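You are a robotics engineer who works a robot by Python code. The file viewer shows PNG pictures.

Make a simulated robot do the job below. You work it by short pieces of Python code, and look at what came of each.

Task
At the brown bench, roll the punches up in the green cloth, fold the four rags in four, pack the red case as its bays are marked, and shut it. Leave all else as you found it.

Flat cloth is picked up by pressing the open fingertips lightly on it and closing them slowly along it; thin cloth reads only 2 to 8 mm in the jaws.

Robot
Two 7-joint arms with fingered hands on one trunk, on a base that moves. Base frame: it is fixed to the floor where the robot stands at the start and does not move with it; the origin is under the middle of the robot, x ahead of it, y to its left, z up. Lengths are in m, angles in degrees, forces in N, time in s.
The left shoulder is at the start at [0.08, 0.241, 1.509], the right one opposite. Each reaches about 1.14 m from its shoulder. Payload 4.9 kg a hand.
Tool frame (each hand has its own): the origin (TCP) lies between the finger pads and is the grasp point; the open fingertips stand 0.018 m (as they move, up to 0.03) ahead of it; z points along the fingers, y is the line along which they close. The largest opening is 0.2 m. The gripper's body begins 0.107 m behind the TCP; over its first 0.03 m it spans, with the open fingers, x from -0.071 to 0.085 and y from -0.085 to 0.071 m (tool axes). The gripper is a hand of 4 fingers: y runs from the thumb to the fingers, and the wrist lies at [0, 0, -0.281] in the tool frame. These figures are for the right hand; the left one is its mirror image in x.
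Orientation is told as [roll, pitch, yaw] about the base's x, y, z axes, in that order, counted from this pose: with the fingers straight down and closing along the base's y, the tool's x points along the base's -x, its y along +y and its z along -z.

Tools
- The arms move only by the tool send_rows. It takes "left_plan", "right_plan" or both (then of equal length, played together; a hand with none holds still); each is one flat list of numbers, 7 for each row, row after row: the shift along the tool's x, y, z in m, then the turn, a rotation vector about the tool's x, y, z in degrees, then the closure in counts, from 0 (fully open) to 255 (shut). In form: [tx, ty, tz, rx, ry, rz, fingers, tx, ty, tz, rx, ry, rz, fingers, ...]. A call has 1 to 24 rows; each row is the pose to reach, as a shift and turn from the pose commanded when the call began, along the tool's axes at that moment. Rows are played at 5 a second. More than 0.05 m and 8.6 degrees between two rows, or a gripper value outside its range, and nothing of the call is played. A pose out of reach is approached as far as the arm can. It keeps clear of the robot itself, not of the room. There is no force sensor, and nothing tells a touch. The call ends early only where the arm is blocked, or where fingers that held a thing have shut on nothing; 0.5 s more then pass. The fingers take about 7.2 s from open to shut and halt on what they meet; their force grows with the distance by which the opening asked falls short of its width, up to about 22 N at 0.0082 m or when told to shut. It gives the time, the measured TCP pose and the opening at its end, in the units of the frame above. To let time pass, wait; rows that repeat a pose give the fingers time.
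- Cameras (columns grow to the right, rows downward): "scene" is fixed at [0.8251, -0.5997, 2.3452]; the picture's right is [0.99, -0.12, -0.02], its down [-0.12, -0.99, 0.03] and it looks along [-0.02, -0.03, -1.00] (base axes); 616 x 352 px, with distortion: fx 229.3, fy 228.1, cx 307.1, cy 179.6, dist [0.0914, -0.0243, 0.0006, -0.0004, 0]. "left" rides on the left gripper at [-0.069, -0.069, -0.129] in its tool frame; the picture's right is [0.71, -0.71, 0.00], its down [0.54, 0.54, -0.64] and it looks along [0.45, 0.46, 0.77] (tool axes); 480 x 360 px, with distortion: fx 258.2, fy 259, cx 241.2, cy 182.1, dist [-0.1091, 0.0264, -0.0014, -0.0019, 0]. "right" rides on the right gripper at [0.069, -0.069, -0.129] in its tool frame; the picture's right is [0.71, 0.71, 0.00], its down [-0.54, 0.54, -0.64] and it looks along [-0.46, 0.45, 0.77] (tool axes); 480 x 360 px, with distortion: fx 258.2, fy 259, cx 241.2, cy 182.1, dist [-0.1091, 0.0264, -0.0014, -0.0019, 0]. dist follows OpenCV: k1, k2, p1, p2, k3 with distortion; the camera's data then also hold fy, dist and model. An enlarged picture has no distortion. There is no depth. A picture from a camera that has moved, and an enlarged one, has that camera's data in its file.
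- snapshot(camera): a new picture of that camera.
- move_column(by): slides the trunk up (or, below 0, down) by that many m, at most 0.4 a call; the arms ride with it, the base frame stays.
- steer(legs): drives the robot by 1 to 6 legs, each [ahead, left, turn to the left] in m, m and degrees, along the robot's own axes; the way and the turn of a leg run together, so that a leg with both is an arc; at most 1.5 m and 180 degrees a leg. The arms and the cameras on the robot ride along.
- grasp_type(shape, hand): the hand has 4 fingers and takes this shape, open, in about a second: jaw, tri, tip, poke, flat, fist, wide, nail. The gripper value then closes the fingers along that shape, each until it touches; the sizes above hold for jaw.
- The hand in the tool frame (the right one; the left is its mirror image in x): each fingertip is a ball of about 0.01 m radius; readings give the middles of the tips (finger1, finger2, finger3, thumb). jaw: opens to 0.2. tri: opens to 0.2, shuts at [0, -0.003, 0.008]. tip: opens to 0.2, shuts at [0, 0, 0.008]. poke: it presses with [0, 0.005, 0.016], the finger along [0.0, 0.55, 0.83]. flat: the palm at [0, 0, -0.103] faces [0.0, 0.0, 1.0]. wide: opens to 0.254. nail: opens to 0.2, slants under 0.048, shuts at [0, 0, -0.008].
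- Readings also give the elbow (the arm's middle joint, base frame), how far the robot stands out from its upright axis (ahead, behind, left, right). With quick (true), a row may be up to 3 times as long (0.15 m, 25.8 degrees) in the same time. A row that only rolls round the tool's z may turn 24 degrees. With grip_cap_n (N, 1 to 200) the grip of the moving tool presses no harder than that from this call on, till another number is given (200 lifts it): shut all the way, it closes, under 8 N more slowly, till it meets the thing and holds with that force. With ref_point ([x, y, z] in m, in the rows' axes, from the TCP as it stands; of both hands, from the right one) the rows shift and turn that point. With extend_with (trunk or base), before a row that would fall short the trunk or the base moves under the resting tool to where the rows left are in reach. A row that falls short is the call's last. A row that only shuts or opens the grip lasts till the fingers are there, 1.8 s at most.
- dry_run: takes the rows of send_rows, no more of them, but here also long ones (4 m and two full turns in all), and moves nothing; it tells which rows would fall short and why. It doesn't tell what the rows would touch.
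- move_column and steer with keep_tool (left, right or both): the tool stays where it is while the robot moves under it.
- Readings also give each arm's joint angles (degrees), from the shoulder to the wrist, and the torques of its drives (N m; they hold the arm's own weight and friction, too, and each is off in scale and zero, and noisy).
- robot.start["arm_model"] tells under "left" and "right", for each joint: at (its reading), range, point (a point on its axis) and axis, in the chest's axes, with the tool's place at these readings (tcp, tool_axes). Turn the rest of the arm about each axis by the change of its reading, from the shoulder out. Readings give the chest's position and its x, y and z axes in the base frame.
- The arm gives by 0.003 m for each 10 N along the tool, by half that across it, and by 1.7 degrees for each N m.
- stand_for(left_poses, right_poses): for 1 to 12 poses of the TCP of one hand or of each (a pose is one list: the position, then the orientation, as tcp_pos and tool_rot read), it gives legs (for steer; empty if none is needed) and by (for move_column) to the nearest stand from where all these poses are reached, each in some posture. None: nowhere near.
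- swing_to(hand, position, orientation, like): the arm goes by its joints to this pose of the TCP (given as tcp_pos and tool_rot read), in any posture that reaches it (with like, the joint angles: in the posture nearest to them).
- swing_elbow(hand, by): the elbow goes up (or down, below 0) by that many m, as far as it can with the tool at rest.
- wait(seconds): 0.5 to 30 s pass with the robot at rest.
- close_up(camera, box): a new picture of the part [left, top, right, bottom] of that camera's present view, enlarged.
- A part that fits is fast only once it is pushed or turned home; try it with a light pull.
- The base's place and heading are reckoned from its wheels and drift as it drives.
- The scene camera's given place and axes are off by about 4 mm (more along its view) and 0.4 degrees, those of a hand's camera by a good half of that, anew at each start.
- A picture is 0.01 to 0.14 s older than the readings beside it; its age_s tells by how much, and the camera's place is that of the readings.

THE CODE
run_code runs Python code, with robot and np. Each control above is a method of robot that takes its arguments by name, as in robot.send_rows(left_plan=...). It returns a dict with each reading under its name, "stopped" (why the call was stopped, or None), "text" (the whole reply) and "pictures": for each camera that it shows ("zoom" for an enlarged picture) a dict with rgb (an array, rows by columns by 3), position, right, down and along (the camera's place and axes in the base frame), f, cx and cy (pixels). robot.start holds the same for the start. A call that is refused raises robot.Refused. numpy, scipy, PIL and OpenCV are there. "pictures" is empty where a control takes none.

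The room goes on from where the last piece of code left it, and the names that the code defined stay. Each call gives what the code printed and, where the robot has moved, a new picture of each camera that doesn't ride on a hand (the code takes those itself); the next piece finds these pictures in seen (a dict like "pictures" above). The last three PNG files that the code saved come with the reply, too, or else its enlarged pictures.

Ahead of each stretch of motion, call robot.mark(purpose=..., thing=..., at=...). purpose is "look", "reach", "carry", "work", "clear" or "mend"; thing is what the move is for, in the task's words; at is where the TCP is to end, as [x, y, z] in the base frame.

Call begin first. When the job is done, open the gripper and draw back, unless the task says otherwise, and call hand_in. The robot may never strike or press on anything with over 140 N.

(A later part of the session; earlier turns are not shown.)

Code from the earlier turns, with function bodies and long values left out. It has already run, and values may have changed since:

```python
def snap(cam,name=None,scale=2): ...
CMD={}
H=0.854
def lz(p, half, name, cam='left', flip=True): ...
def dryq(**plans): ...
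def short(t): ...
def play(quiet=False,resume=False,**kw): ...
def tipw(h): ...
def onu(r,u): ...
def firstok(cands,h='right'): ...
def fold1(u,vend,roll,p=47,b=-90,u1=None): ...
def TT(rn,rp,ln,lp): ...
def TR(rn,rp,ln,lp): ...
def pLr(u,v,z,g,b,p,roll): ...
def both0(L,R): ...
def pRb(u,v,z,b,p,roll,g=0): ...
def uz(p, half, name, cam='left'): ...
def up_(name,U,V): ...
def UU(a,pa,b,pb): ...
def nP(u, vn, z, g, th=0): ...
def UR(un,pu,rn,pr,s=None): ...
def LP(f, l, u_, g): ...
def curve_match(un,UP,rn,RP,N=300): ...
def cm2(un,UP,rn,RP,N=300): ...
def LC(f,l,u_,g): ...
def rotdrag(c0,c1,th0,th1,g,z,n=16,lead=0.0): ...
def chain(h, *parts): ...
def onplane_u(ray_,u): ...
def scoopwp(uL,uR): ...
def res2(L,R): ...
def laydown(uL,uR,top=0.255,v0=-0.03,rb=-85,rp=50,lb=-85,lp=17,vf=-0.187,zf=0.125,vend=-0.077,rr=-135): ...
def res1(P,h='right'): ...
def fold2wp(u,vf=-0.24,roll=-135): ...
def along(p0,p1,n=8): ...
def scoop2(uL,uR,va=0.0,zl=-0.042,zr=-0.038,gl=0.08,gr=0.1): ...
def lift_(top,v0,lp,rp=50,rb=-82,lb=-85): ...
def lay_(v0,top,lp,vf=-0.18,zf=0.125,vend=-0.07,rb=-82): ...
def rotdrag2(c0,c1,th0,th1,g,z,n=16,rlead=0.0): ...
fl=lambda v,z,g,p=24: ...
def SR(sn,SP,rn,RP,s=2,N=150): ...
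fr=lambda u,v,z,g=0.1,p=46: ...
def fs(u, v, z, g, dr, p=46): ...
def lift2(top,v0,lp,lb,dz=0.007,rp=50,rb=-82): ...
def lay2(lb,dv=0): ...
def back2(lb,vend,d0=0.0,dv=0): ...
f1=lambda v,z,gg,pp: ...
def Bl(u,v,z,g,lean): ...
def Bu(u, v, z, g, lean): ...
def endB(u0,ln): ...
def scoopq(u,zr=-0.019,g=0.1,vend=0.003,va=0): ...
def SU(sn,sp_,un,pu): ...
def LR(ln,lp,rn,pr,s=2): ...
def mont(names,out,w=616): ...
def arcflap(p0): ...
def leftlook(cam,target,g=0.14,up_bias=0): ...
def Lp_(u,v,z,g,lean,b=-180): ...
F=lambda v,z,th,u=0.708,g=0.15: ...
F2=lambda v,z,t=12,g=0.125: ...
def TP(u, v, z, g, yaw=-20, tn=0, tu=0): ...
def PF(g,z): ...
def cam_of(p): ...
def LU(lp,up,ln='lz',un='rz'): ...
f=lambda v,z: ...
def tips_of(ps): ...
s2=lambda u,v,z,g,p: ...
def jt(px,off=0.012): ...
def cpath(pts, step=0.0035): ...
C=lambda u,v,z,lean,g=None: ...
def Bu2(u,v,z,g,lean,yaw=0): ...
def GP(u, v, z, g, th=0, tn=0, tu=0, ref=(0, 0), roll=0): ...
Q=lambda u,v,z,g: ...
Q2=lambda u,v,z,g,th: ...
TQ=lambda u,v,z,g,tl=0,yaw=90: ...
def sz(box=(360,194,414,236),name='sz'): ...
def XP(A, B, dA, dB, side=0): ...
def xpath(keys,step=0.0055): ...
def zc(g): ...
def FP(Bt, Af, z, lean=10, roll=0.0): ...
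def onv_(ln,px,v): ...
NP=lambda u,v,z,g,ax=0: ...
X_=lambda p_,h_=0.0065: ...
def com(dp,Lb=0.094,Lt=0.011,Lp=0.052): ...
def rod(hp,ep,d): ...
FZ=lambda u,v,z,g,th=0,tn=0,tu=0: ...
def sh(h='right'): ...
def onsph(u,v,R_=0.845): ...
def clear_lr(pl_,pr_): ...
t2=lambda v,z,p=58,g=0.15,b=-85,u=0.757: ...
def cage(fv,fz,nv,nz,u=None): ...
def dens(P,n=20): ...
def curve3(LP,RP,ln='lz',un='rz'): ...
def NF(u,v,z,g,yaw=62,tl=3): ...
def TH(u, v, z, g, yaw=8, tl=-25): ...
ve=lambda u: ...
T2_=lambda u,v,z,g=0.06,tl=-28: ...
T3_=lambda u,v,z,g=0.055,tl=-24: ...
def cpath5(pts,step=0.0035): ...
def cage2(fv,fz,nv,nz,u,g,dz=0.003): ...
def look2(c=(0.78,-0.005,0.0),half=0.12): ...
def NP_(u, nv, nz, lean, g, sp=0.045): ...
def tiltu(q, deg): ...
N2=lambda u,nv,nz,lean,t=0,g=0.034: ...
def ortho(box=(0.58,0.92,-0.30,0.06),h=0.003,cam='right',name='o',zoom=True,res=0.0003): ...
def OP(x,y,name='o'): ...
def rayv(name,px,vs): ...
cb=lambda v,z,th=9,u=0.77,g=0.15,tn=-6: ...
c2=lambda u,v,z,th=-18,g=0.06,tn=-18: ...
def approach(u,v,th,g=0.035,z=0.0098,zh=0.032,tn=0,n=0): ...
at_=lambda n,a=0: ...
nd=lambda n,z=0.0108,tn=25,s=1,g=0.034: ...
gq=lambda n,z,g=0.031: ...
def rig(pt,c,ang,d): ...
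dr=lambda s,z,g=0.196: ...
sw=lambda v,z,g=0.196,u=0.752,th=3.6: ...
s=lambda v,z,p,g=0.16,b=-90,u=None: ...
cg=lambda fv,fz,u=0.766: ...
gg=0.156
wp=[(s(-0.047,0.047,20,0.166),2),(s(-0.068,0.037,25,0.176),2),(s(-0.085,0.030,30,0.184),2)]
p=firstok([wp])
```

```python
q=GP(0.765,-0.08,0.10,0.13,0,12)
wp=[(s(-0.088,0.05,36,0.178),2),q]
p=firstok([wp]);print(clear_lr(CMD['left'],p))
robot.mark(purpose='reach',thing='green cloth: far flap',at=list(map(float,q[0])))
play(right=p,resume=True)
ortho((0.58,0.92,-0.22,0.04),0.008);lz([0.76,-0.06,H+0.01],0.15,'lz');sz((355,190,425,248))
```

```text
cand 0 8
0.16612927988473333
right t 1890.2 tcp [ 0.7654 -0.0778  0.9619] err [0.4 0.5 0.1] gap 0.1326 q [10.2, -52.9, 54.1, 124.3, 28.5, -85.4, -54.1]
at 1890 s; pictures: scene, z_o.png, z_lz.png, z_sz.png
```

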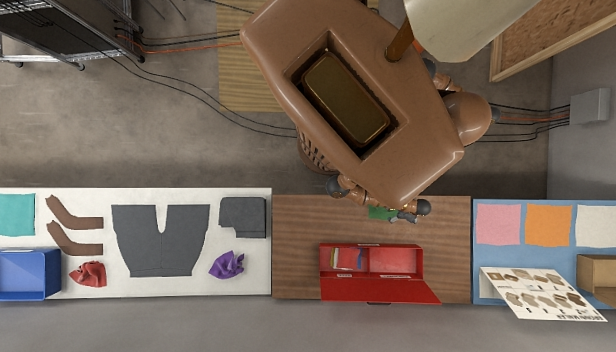

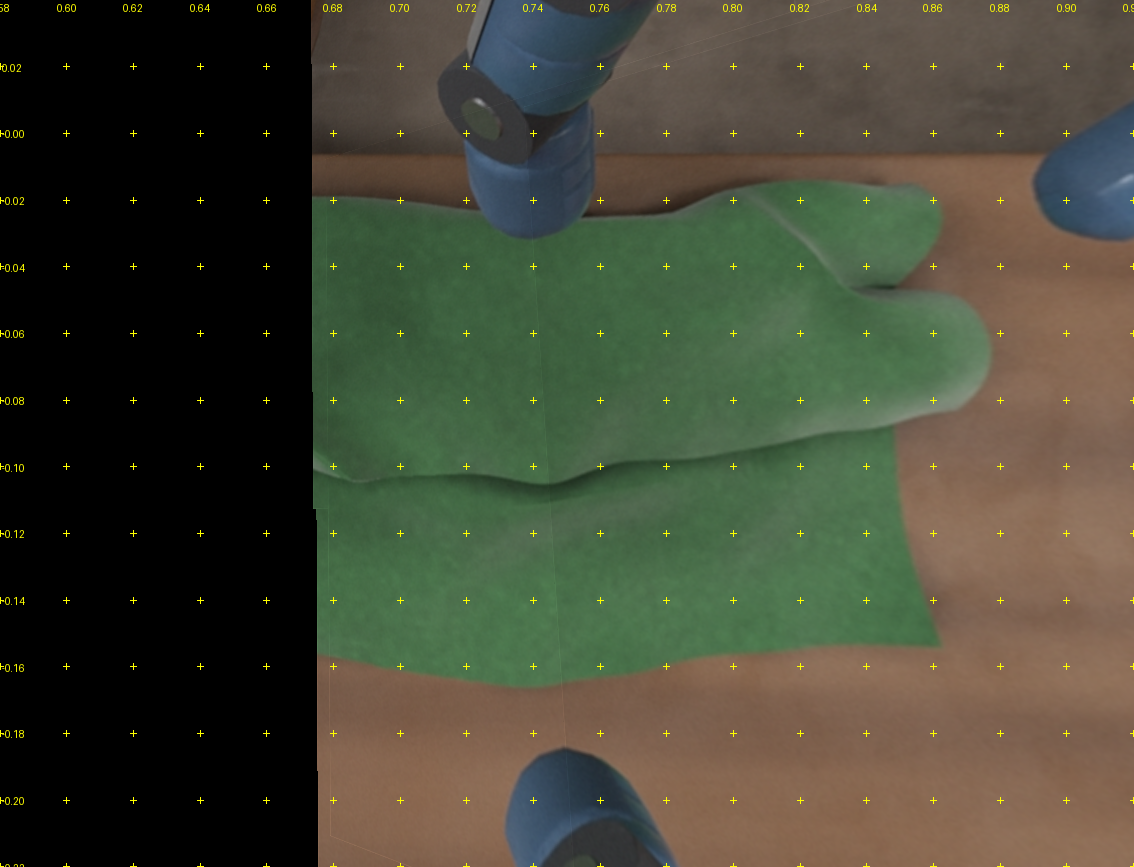

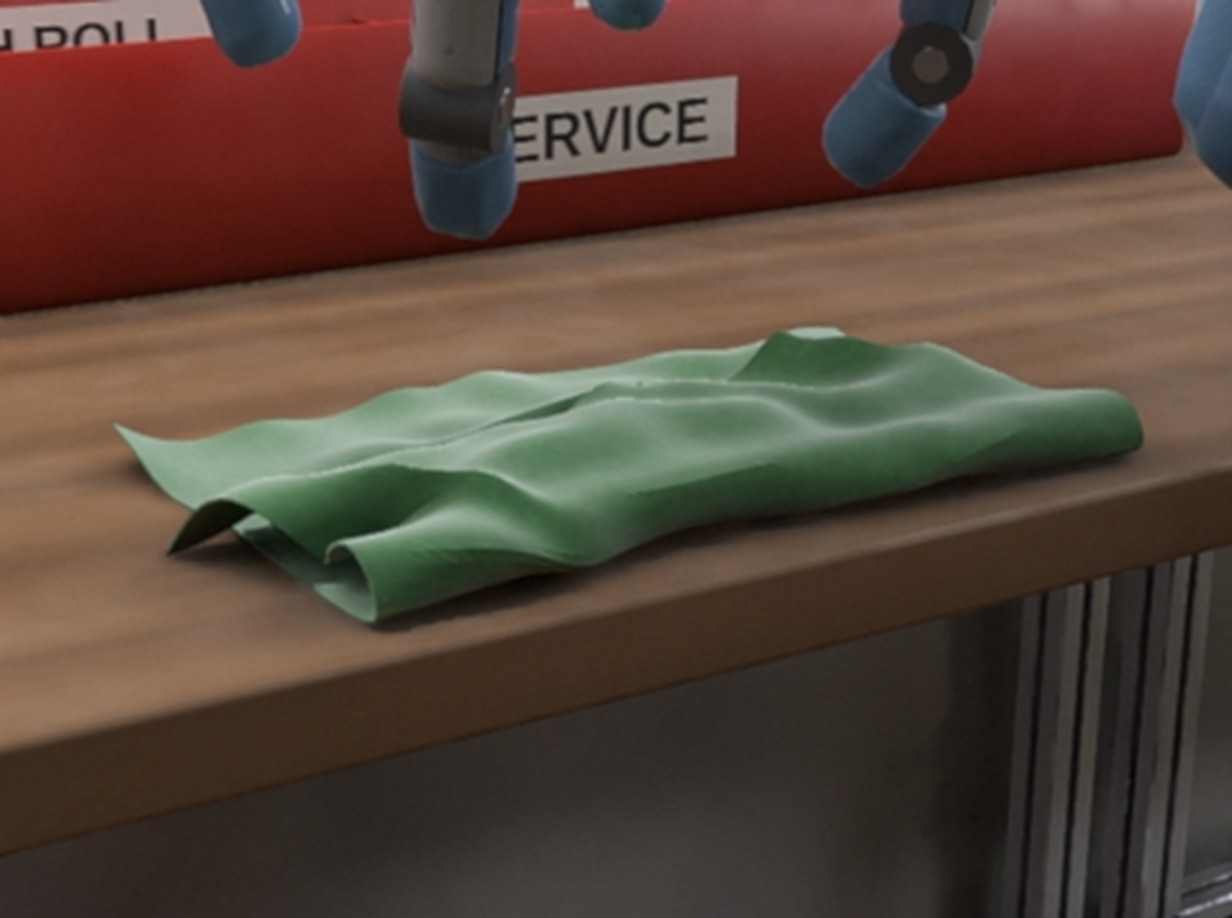

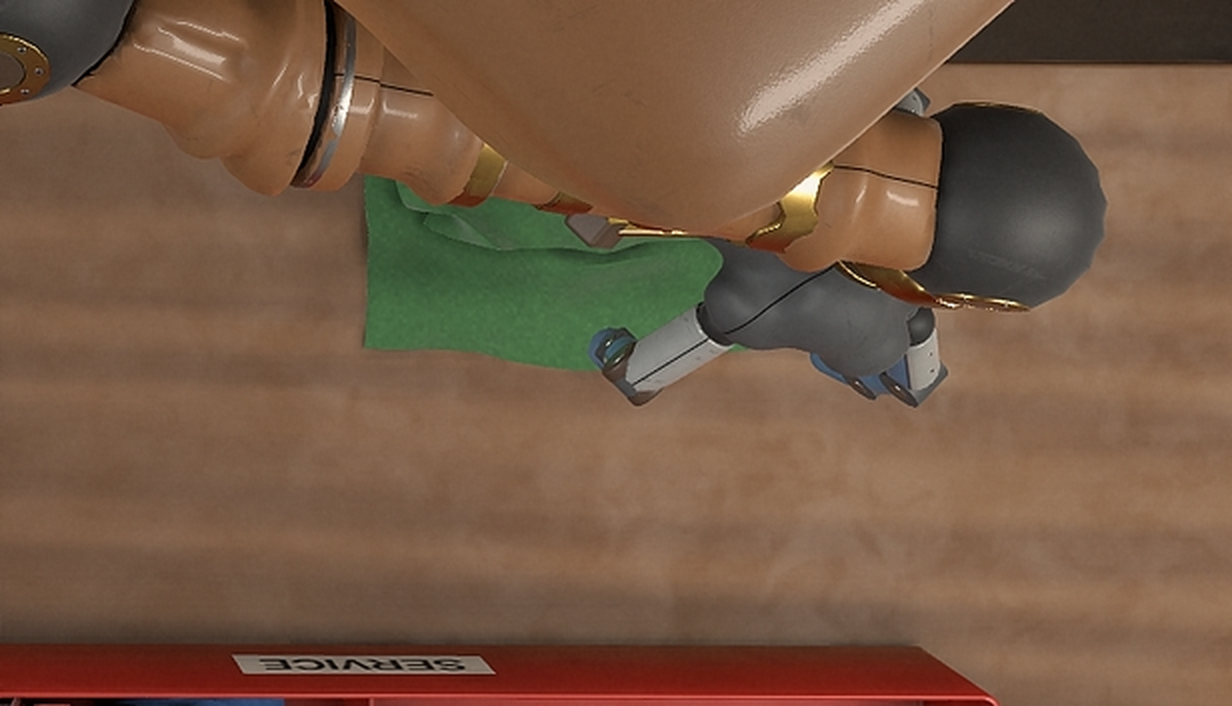

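```python
import re
M0=np.array([0.767,-0.128]);TH0=2.0;cT=np.array([0.688,-0.056])
def tow(a,z=0.002,st=0.036,tn=-18,roll=0,g=0.13):
    # a: angle turned (deg, <=0); st: straight pull
    m=rig(M0,cT,a,np.array([0,-st]));return GP(m[0],m[1],z,g,TH0+a,tn,0,(0,-1),roll)
for roll in (0,90,180):
    wp=[tow(0,0.03,0,roll=roll),tow(0,0.002,0,roll=roll)]+[tow(a,roll=roll) for a in np.arange(0,-183,-13)]
    t=dryq(right=wp);print(roll,short(t),t[0][:300])
    print([np.round(cam_of(q)[0],2).tolist() for q in wp[2::2]],clear_lr(CMD['left'],wp))
```

```text
0 ["right hand would fall short: row 10, 12, 13, 14, 15, 16, 17 (row 10: the arm would meet the robot's body; short by 0.018 m and 13.0 degrees; another p"] right hand would fall short: row 10, 12, 13, 14, 15, 16, 17 (row 10: the arm would meet the robot's body; short by 0.018 m and 13.0 degrees; another posture of the arm reaches the last pose; with extend_with the robot looks for a place from which the rows are in reach)
[[0.67, -0.16, 0.15], [0.64, -0.14, 0.15], [0.62, -0.12, 0.15], [0.62, -0.09, 0.15], [0.63, -0.06, 0.15], [0.65, -0.03, 0.15], [0.68, -0.02, 0.15], [0.71, -0.02, 0.15]] 0.27761079558006313
90 ["right hand would fall short: row 12, 13, 14, 15, 16, 17 (row 12: the arm would meet the robot's body; short by 0.013 m and 10.0 degrees; another postu"] right hand would fall short: row 12, 13, 14, 15, 16, 17 (row 12: the arm would meet the robot's body; short by 0.013 m and 10.0 degrees; another posture of the arm reaches the last pose; with extend_with the robot looks for a place from which the rows are in reach)
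[[0.77, -0.25, 0.12], [0.69, -0.27, 0.12], [0.62, -0.25, 0.12], [0.55, -0.2, 0.12], [0.52, -0.13, 0.12], [0.52, -0.05, 0.12], [0.55, 0.02, 0.12], [0.61, 0.07, 0.12]] 0.27761079558006313
180 ['right hand would fall short: row 4, 5, 6, 7, 8, 9, 10, 12, 13, 14, 15, 16, 17 (row 4: joint 2, 7 at its end (1 is at the shoulder); short by 0.005 m a'] right hand would fall short: row 4, 5, 6, 7, 8, 9, 10, 12, 13, 14, 15, 16, 17 (row 4: joint 2, 7 at its end (1 is at the shoulder); short by 0.005 m and 67.0 degrees; another posture of the arm reaches the last pose; with extend_with the robot looks for a place from which the rows are in reach)
[[0.86, -0.15, 0.15], [0.82, -0.22, 0.15], [0.75, -0.27, 0.15], [0.66, -0.28, 0.15], [0.59, -0.25, 0.15], [0.53, -0.19, 0.15], [0.5, -0.11, 0.15], [0.51, -0.02, 0.15]] 0.27761079558006313
at 1890 s; pictures: scene
```

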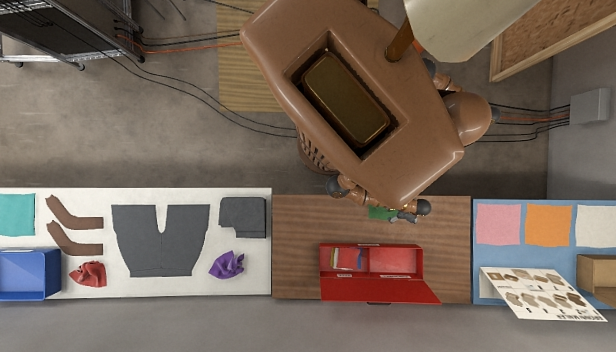

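```python
M0=np.array([0.757,-0.128]);TH0=2.0;cT=np.array([0.825,-0.053])
for roll in (0,-90,-180):
    wp=[tow(0,0.03,0,roll=roll),tow(0,0.002,0,roll=roll)]+[tow(a,st=0.02,roll=roll) for a in np.arange(0,183,13)]
    t=dryq(right=wp);print(roll,t[0][:300])
    print([np.round(cam_of(q)[0],2).tolist() for q in wp[2::2]],clear_lr(CMD['left'],wp))
print(np.array([tips_of(q)[:,:3].ravel() for q in wp[2::2]]).round(3))
```

```text
0 right hand would fall short: row 16 (row 16: joint 2, 7 at its end (1 is at the shoulder); short by 0.016 m and 14.0 degrees; another posture of the arm reaches the last pose; with extend_with the robot looks for a place from which the rows are in reach)
[[0.66, -0.14, 0.15], [0.71, -0.21, 0.15], [0.78, -0.25, 0.15], [0.86, -0.25, 0.15], [0.93, -0.22, 0.15], [0.99, -0.16, 0.15], [1.0, -0.08, 0.15], [0.99, 0.0, 0.15]] 0.1425179050955137
-90 every row is in reach
[[0.75, -0.05, 0.18], [0.75, -0.08, 0.18], [0.76, -0.11, 0.18], [0.78, -0.14, 0.18], [0.82, -0.15, 0.18], [0.85, -0.14, 0.18], [0.88, -0.12, 0.18], [0.9, -0.1, 0.18]] 0.1425179050955137
-180 every row is in reach
[[0.85, -0.14, 0.15], [0.88, -0.12, 0.15], [0.89, -0.09, 0.15], [0.89, -0.06, 0.15], [0.88, -0.03, 0.15], [0.86, -0.01, 0.15], [0.82, -0.0, 0.15], [0.79, -0.01, 0.15]] 0.1425179050955137
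[[ 0.81  -0.146  0.002  0.704 -0.15   0.002  0.701 -0.05   0.035  0.806 -0.046  0.035]
 [ 0.843 -0.145  0.002  0.75  -0.195  0.002  0.703 -0.106  0.035  0.796 -0.057  0.035]
 [ 0.873 -0.13   0.002  0.811 -0.215  0.002  0.73  -0.156  0.035  0.792 -0.071  0.035]
 [ 0.893 -0.103  0.002  0.875 -0.207  0.002  0.776 -0.19   0.035  0.795 -0.086  0.035]
 [ 0.9   -0.07   0.002  0.929 -0.171  0.002  0.832 -0.199  0.035  0.803 -0.098  0.035]
 [ 0.891 -0.038  0.002  0.961 -0.116  0.002  0.887 -0.183  0.035  0.816 -0.105  0.035]
 [ 0.869 -0.012  0.002  0.966 -0.052  0.002  0.929 -0.145  0.035  0.831 -0.105  0.035]
 [ 0.838  0.001  0.002  0.943  0.008  0.002  0.95  -0.092  0.035  0.845 -0.099  0.035]]
at 1890 s; pictures: scene
```

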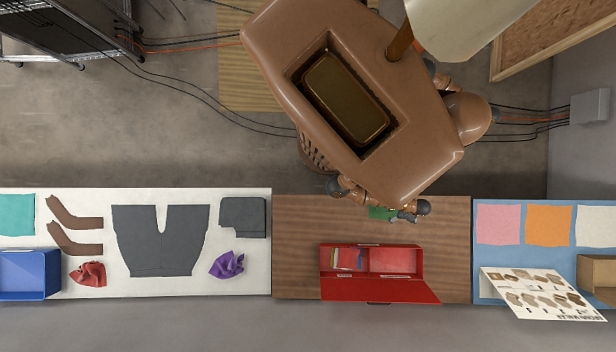

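```python
M0=np.array([0.757,-0.129])
tw=lambda a,z=0.002,st=0.028:tow(a,z,st,roll=-90)
robot.mark(purpose='reach',thing='green cloth: far flap',at=list(map(float,tw(0,0.002,0)[0])))
p=firstok([[tw(0,0.035,0),(tw(0,0.012,0),2),(tw(0,0.002,0),2)]])
play(right=p,resume=True);print(tipw('right'))
robot.mark(purpose='work',thing='green cloth: turn it so that the far flap comes to the bench edge',at=list(map(float,tw(180)[0])))
p=firstok([[(tw(0,0.002,0.014),2),(tw(5,0.002,0.028),2)]+[tw(a) for a in np.arange(10,41,5)]])
play(right=p,resume=True);print(tipw('right'))
ortho((0.58,0.98,-0.32,0.02),0.006,res=0.00035);lz([0.78,-0.11,H+0.01],0.17,'lz');sz((355,190,425,248))
```

```text
cand 0 16
right t 1893.9 tcp [ 0.7552 -0.0829  0.8843] err [-0.3 -1.4  4.4] gap 0.1287 q [5.8, -38.5, 73.5, 96.9, 50.2, -95.9, 6.7]
[[ 0.8054 -0.0288  0.0376]
 [ 0.8092 -0.1266  0.0092]
 [ 0.7044 -0.1306  0.0075]
 [ 0.6997 -0.0317  0.0379]]
cand 0 11
right t 1896.6 tcp [ 0.7877 -0.1506  0.8858] err [-2.5 -2.8  5.9] gap 0.1311 q [-15.6, -47.8, 76.9, 86.4, 53.5, -93.3, -23.0]
[[ 0.7921 -0.0769  0.0384]
 [ 0.8608 -0.1519  0.0087]
 [ 0.7815 -0.2235  0.008 ]
 [ 0.7123 -0.1464  0.0392]]
at 1898 s; pictures: scene, z_o.png, z_lz.png, z_sz.png
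```

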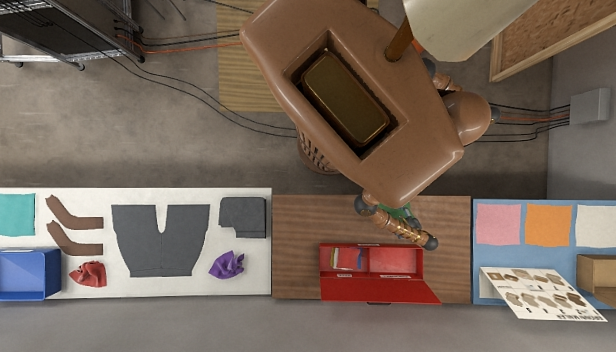

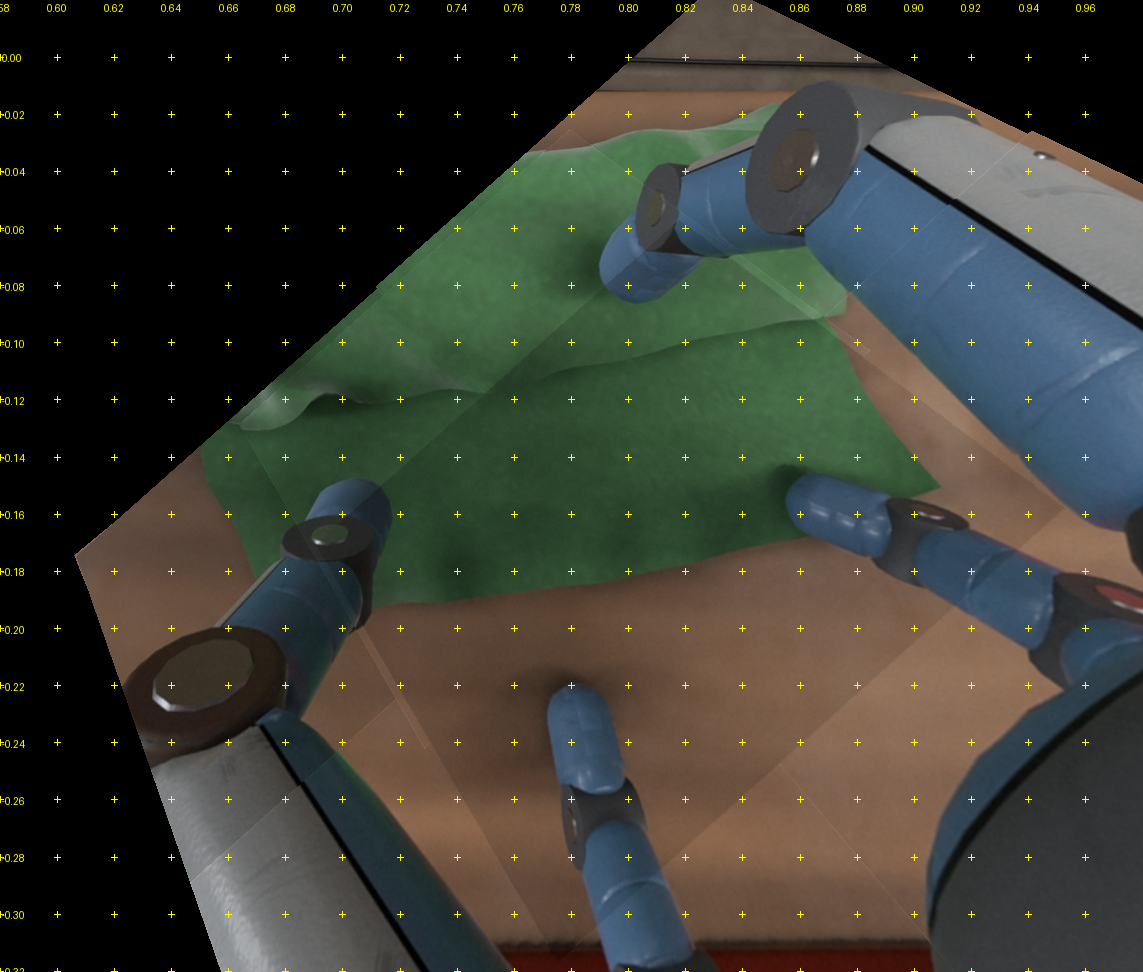

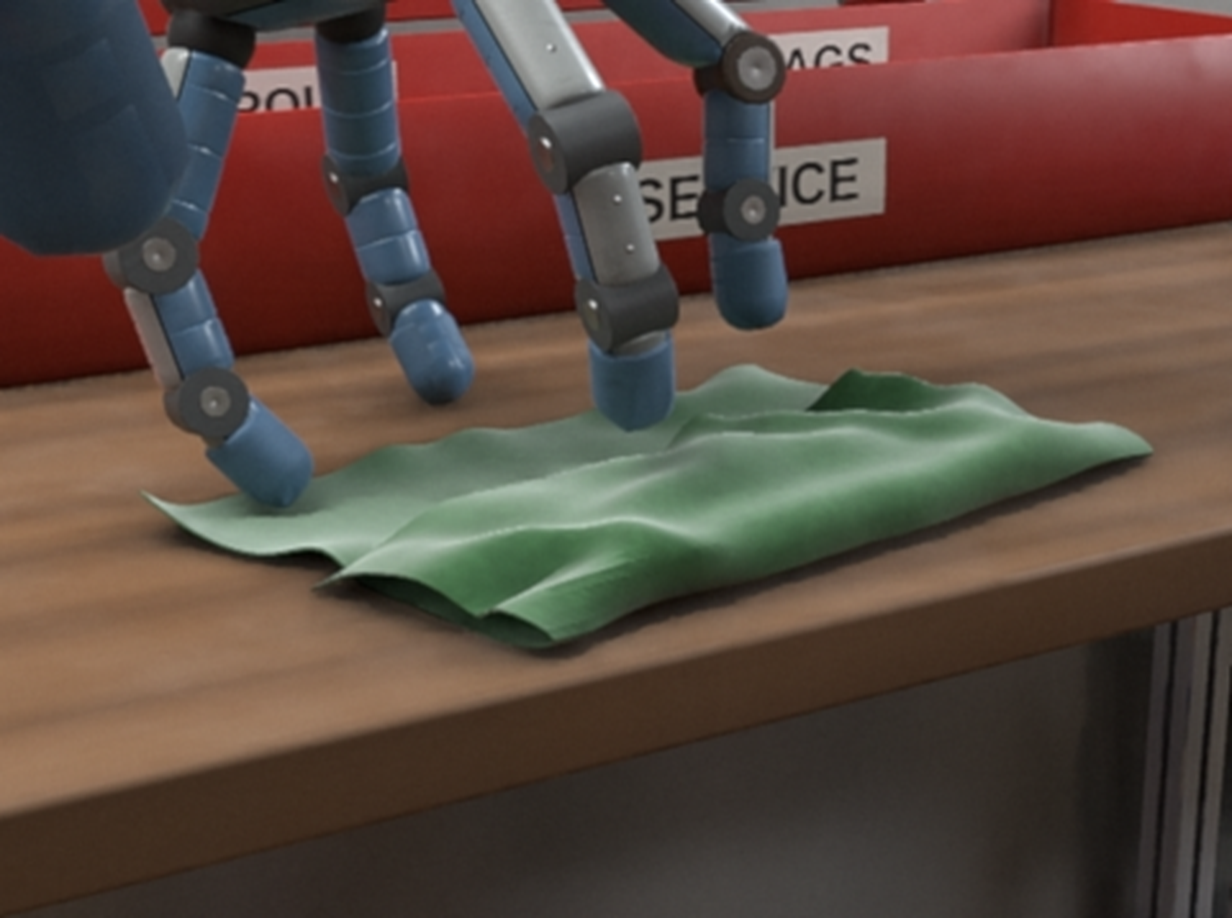

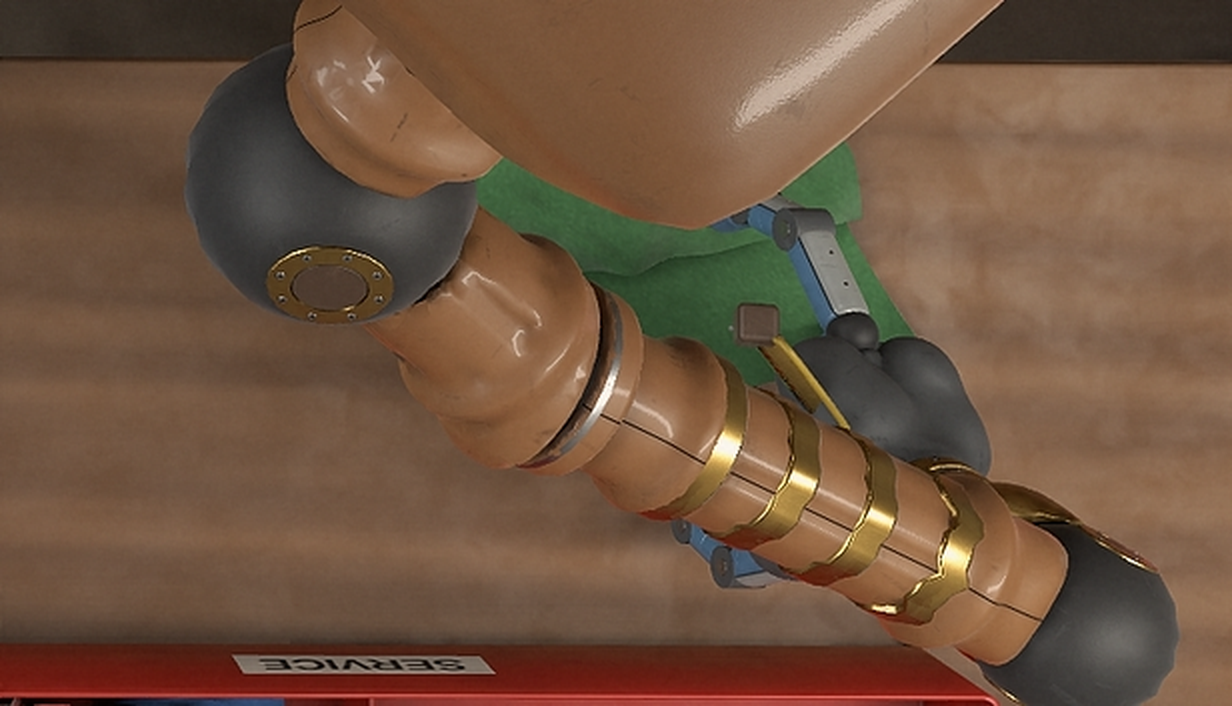

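```python
q=GP(0.768,-0.064,0.06,0.106,9,0,0,(0,0),-90)
robot.mark(purpose='reach',thing='punches in the green cloth: cage the row',at=list(map(float,q[0])))
p=firstok([[(tw(40,0.03),2),q]])
play(right=p,resume=True)
ortho((0.62,0.92,-0.22,0.02),0.008,res=0.00026);lz([0.79,-0.06,H+0.01],0.12,'lz');snap('right','r')
```

```text
cand 0 7
right t 1900.6 tcp [ 0.7682 -0.0628  0.9227] err [0.4 1.2 0.7] gap 0.1062 q [12.4, -45.6, 58.8, 115.7, 37.7, -88.0, 15.2]
at 1901 s; pictures: scene, z_o.png, z_lz.png, s_r.png
```

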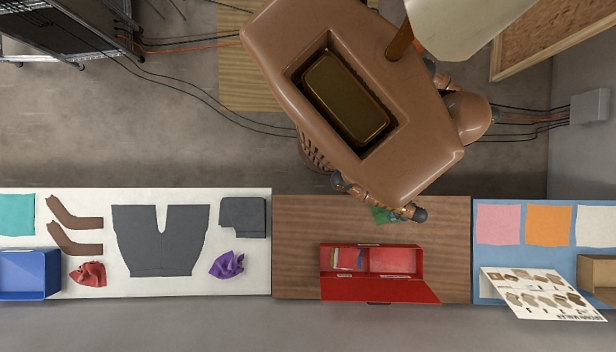

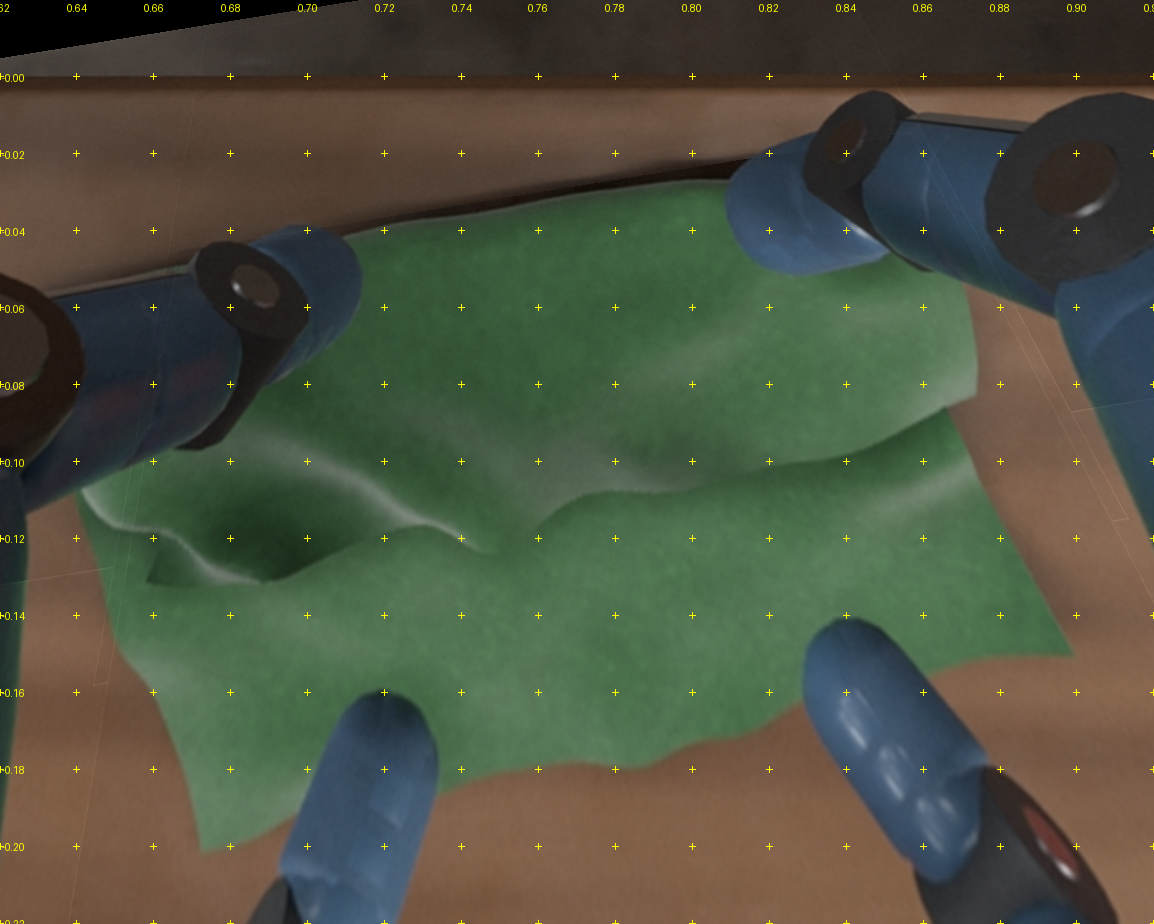

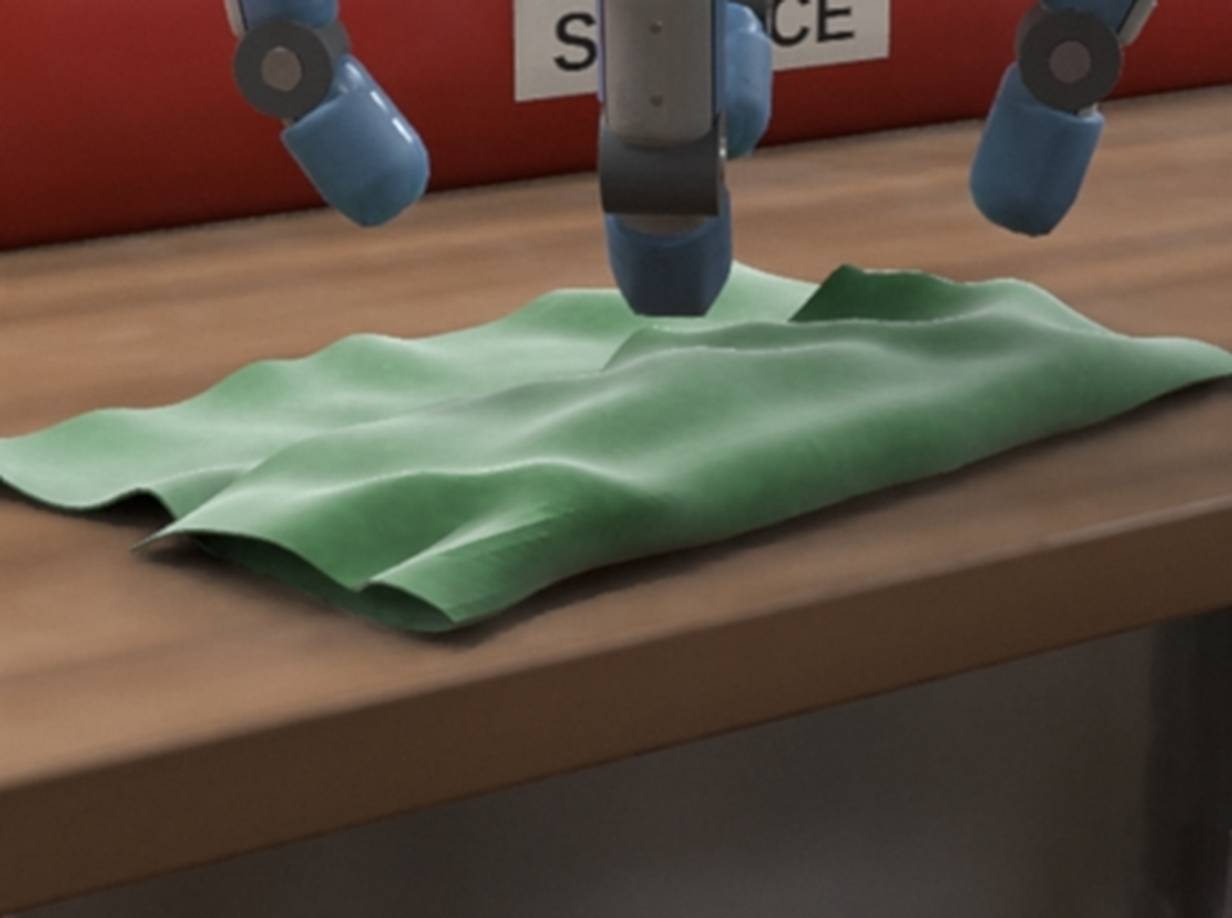

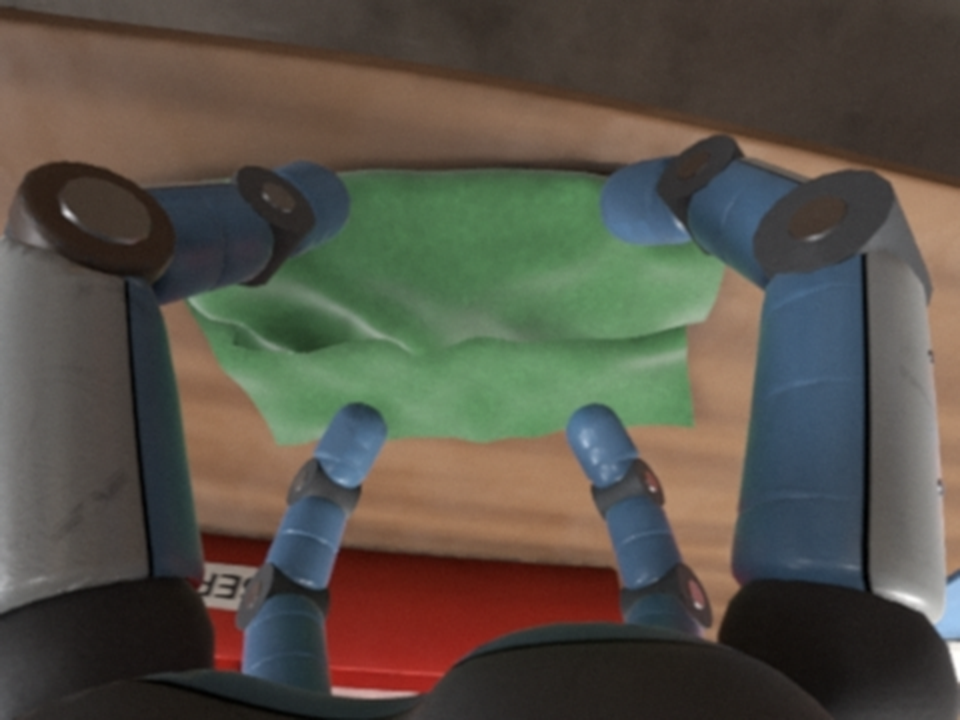

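```python
print([ (j.get('range')) for j in robot.start['arm_model']['right']['joints']] if 'joints' in robot.start['arm_model']['right'] else robot.start['arm_model']['right'].keys())
def spin(a,z=0.0042,roll=0,g=0.104,th0=8.5):
    f=min(abs(a)/50,1);f2=min(abs(a)/180,1)
    return GP(0.772-0.025*f2,-0.0615-0.075*f,z,g,th0+a,-1.5,0,(0,0),roll)
for roll in (-90,0,90):
    wp=[spin(0,0.04,roll),spin(0,roll=roll)]+[spin(a,roll=roll) for a in np.arange(-13,-190,-13)]
    t=dryq(right=wp);print(roll,t[0][:300],clear_lr(CMD['left'],wp))
```

```text
dict_keys(['at', 'range', 'point', 'axis', 'slides', 'tcp', 'tool_axes'])
-90 every row is in reach 0.2595826082195084
0 every row is in reach 0.2595826082195084
90 every row is in reach 0.2595826082195084
at 1901 s; pictures: scene
```

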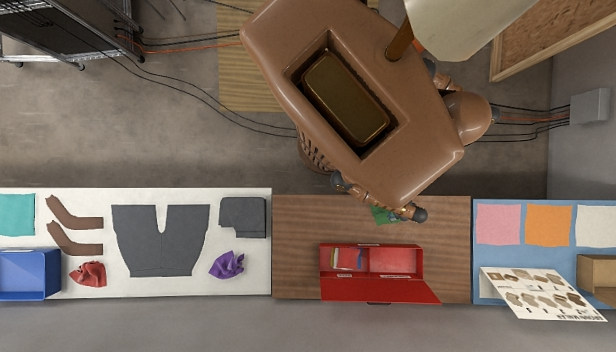

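```python
sp_=lambda a,z=0.0042:spin(a,z,-90)
p=firstok([[(sp_(0,0.022),2),(sp_(0,0.012),2),(sp_(0),2)]])
play(right=p,resume=True,grip_cap_n=12);print(tipw('right'))
lz([0.79,-0.06,H+0.01],0.12,'lz');snap('right','r')
```

```text
cand 0 6
right t 1902.3 tcp [ 0.772  -0.0615  0.8701] err [0.  0.2 3.9] gap 0.1032 q [11.5, -42.9, 57.0, 108.4, 35.9, -83.4, 14.0]
[[ 0.8088 -0.0111  0.0075]
 [ 0.8208 -0.0971  0.0075]
 [ 0.735  -0.1102  0.0085]
 [ 0.7221 -0.0239  0.0079]]
at 1902 s; pictures: scene, z_lz.png, s_r.png
```

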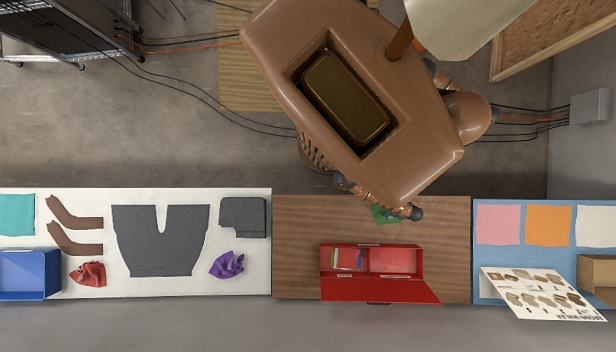

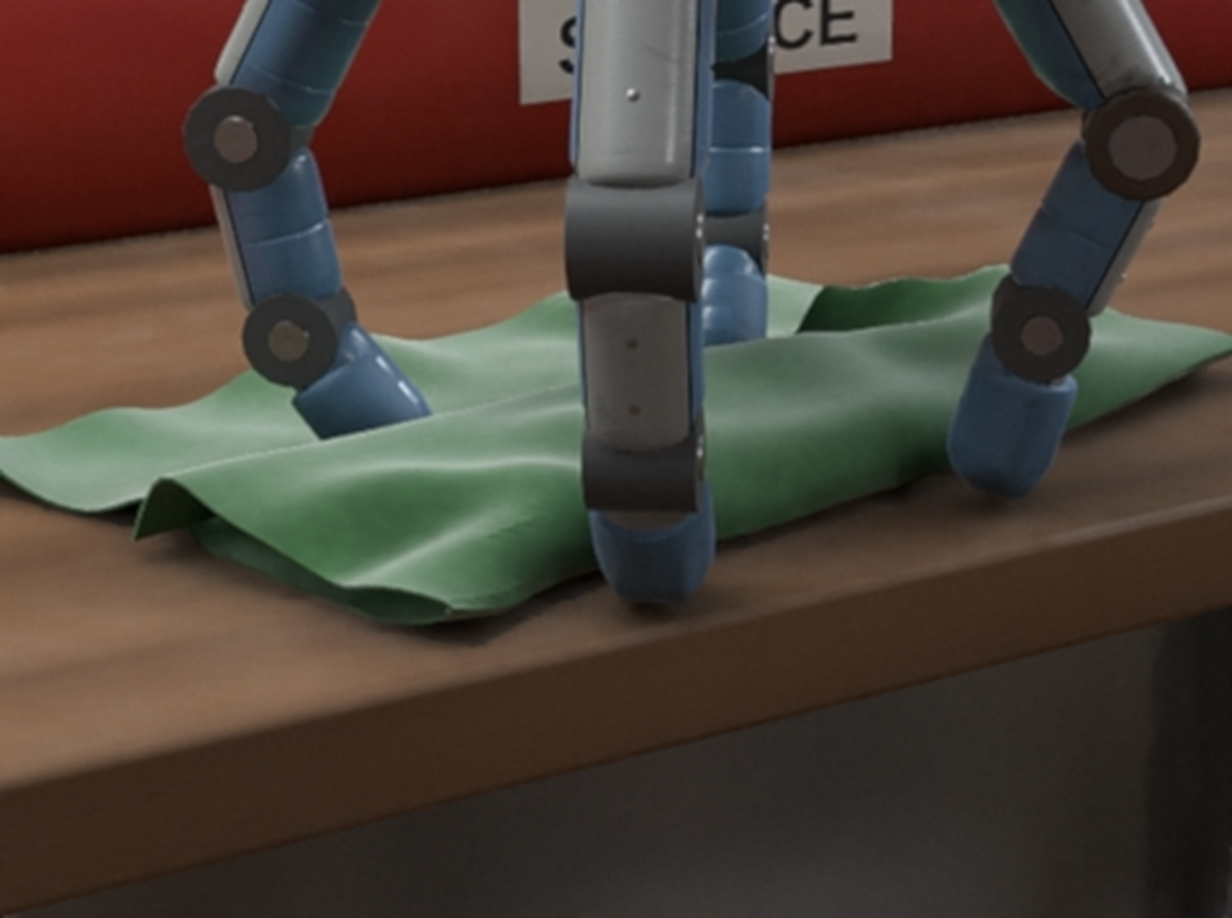

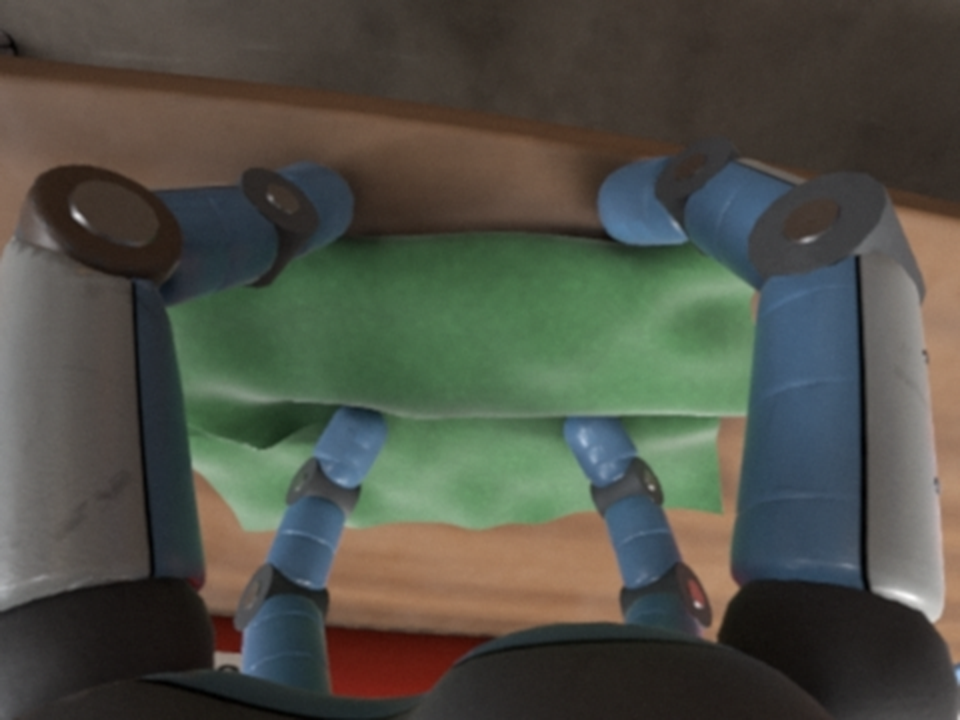

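```python
robot.mark(purpose='work',thing='green cloth with the punches: turn it half round so that the open flap comes to the bench edge',at=list(map(float,sp_(-188)[0])))
play(right=[sp_(a,0.0048) for a in np.arange(-2,-25,-2.0)],resume=True);print(tipw('right'))
ortho((0.58,0.96,-0.30,0.02),0.008,res=0.00033);lz([0.77,-0.10,H+0.01],0.16,'lz');snap('right','r')
```

```text
right t 1905.1 tcp [ 0.7699 -0.0953  0.8707] err [1.6 2.2 3.9] gap 0.1032 q [13.6, -36.7, 63.9, 104.6, 33.3, -87.5, 28.3]
[[ 0.8227 -0.0645  0.0085]
 [ 0.8007 -0.1486  0.0072]
 [ 0.7148 -0.1269  0.0083]
 [ 0.7392 -0.0409  0.0087]]
at 1905 s; pictures: scene, z_o.png, z_lz.png, s_r.png
```

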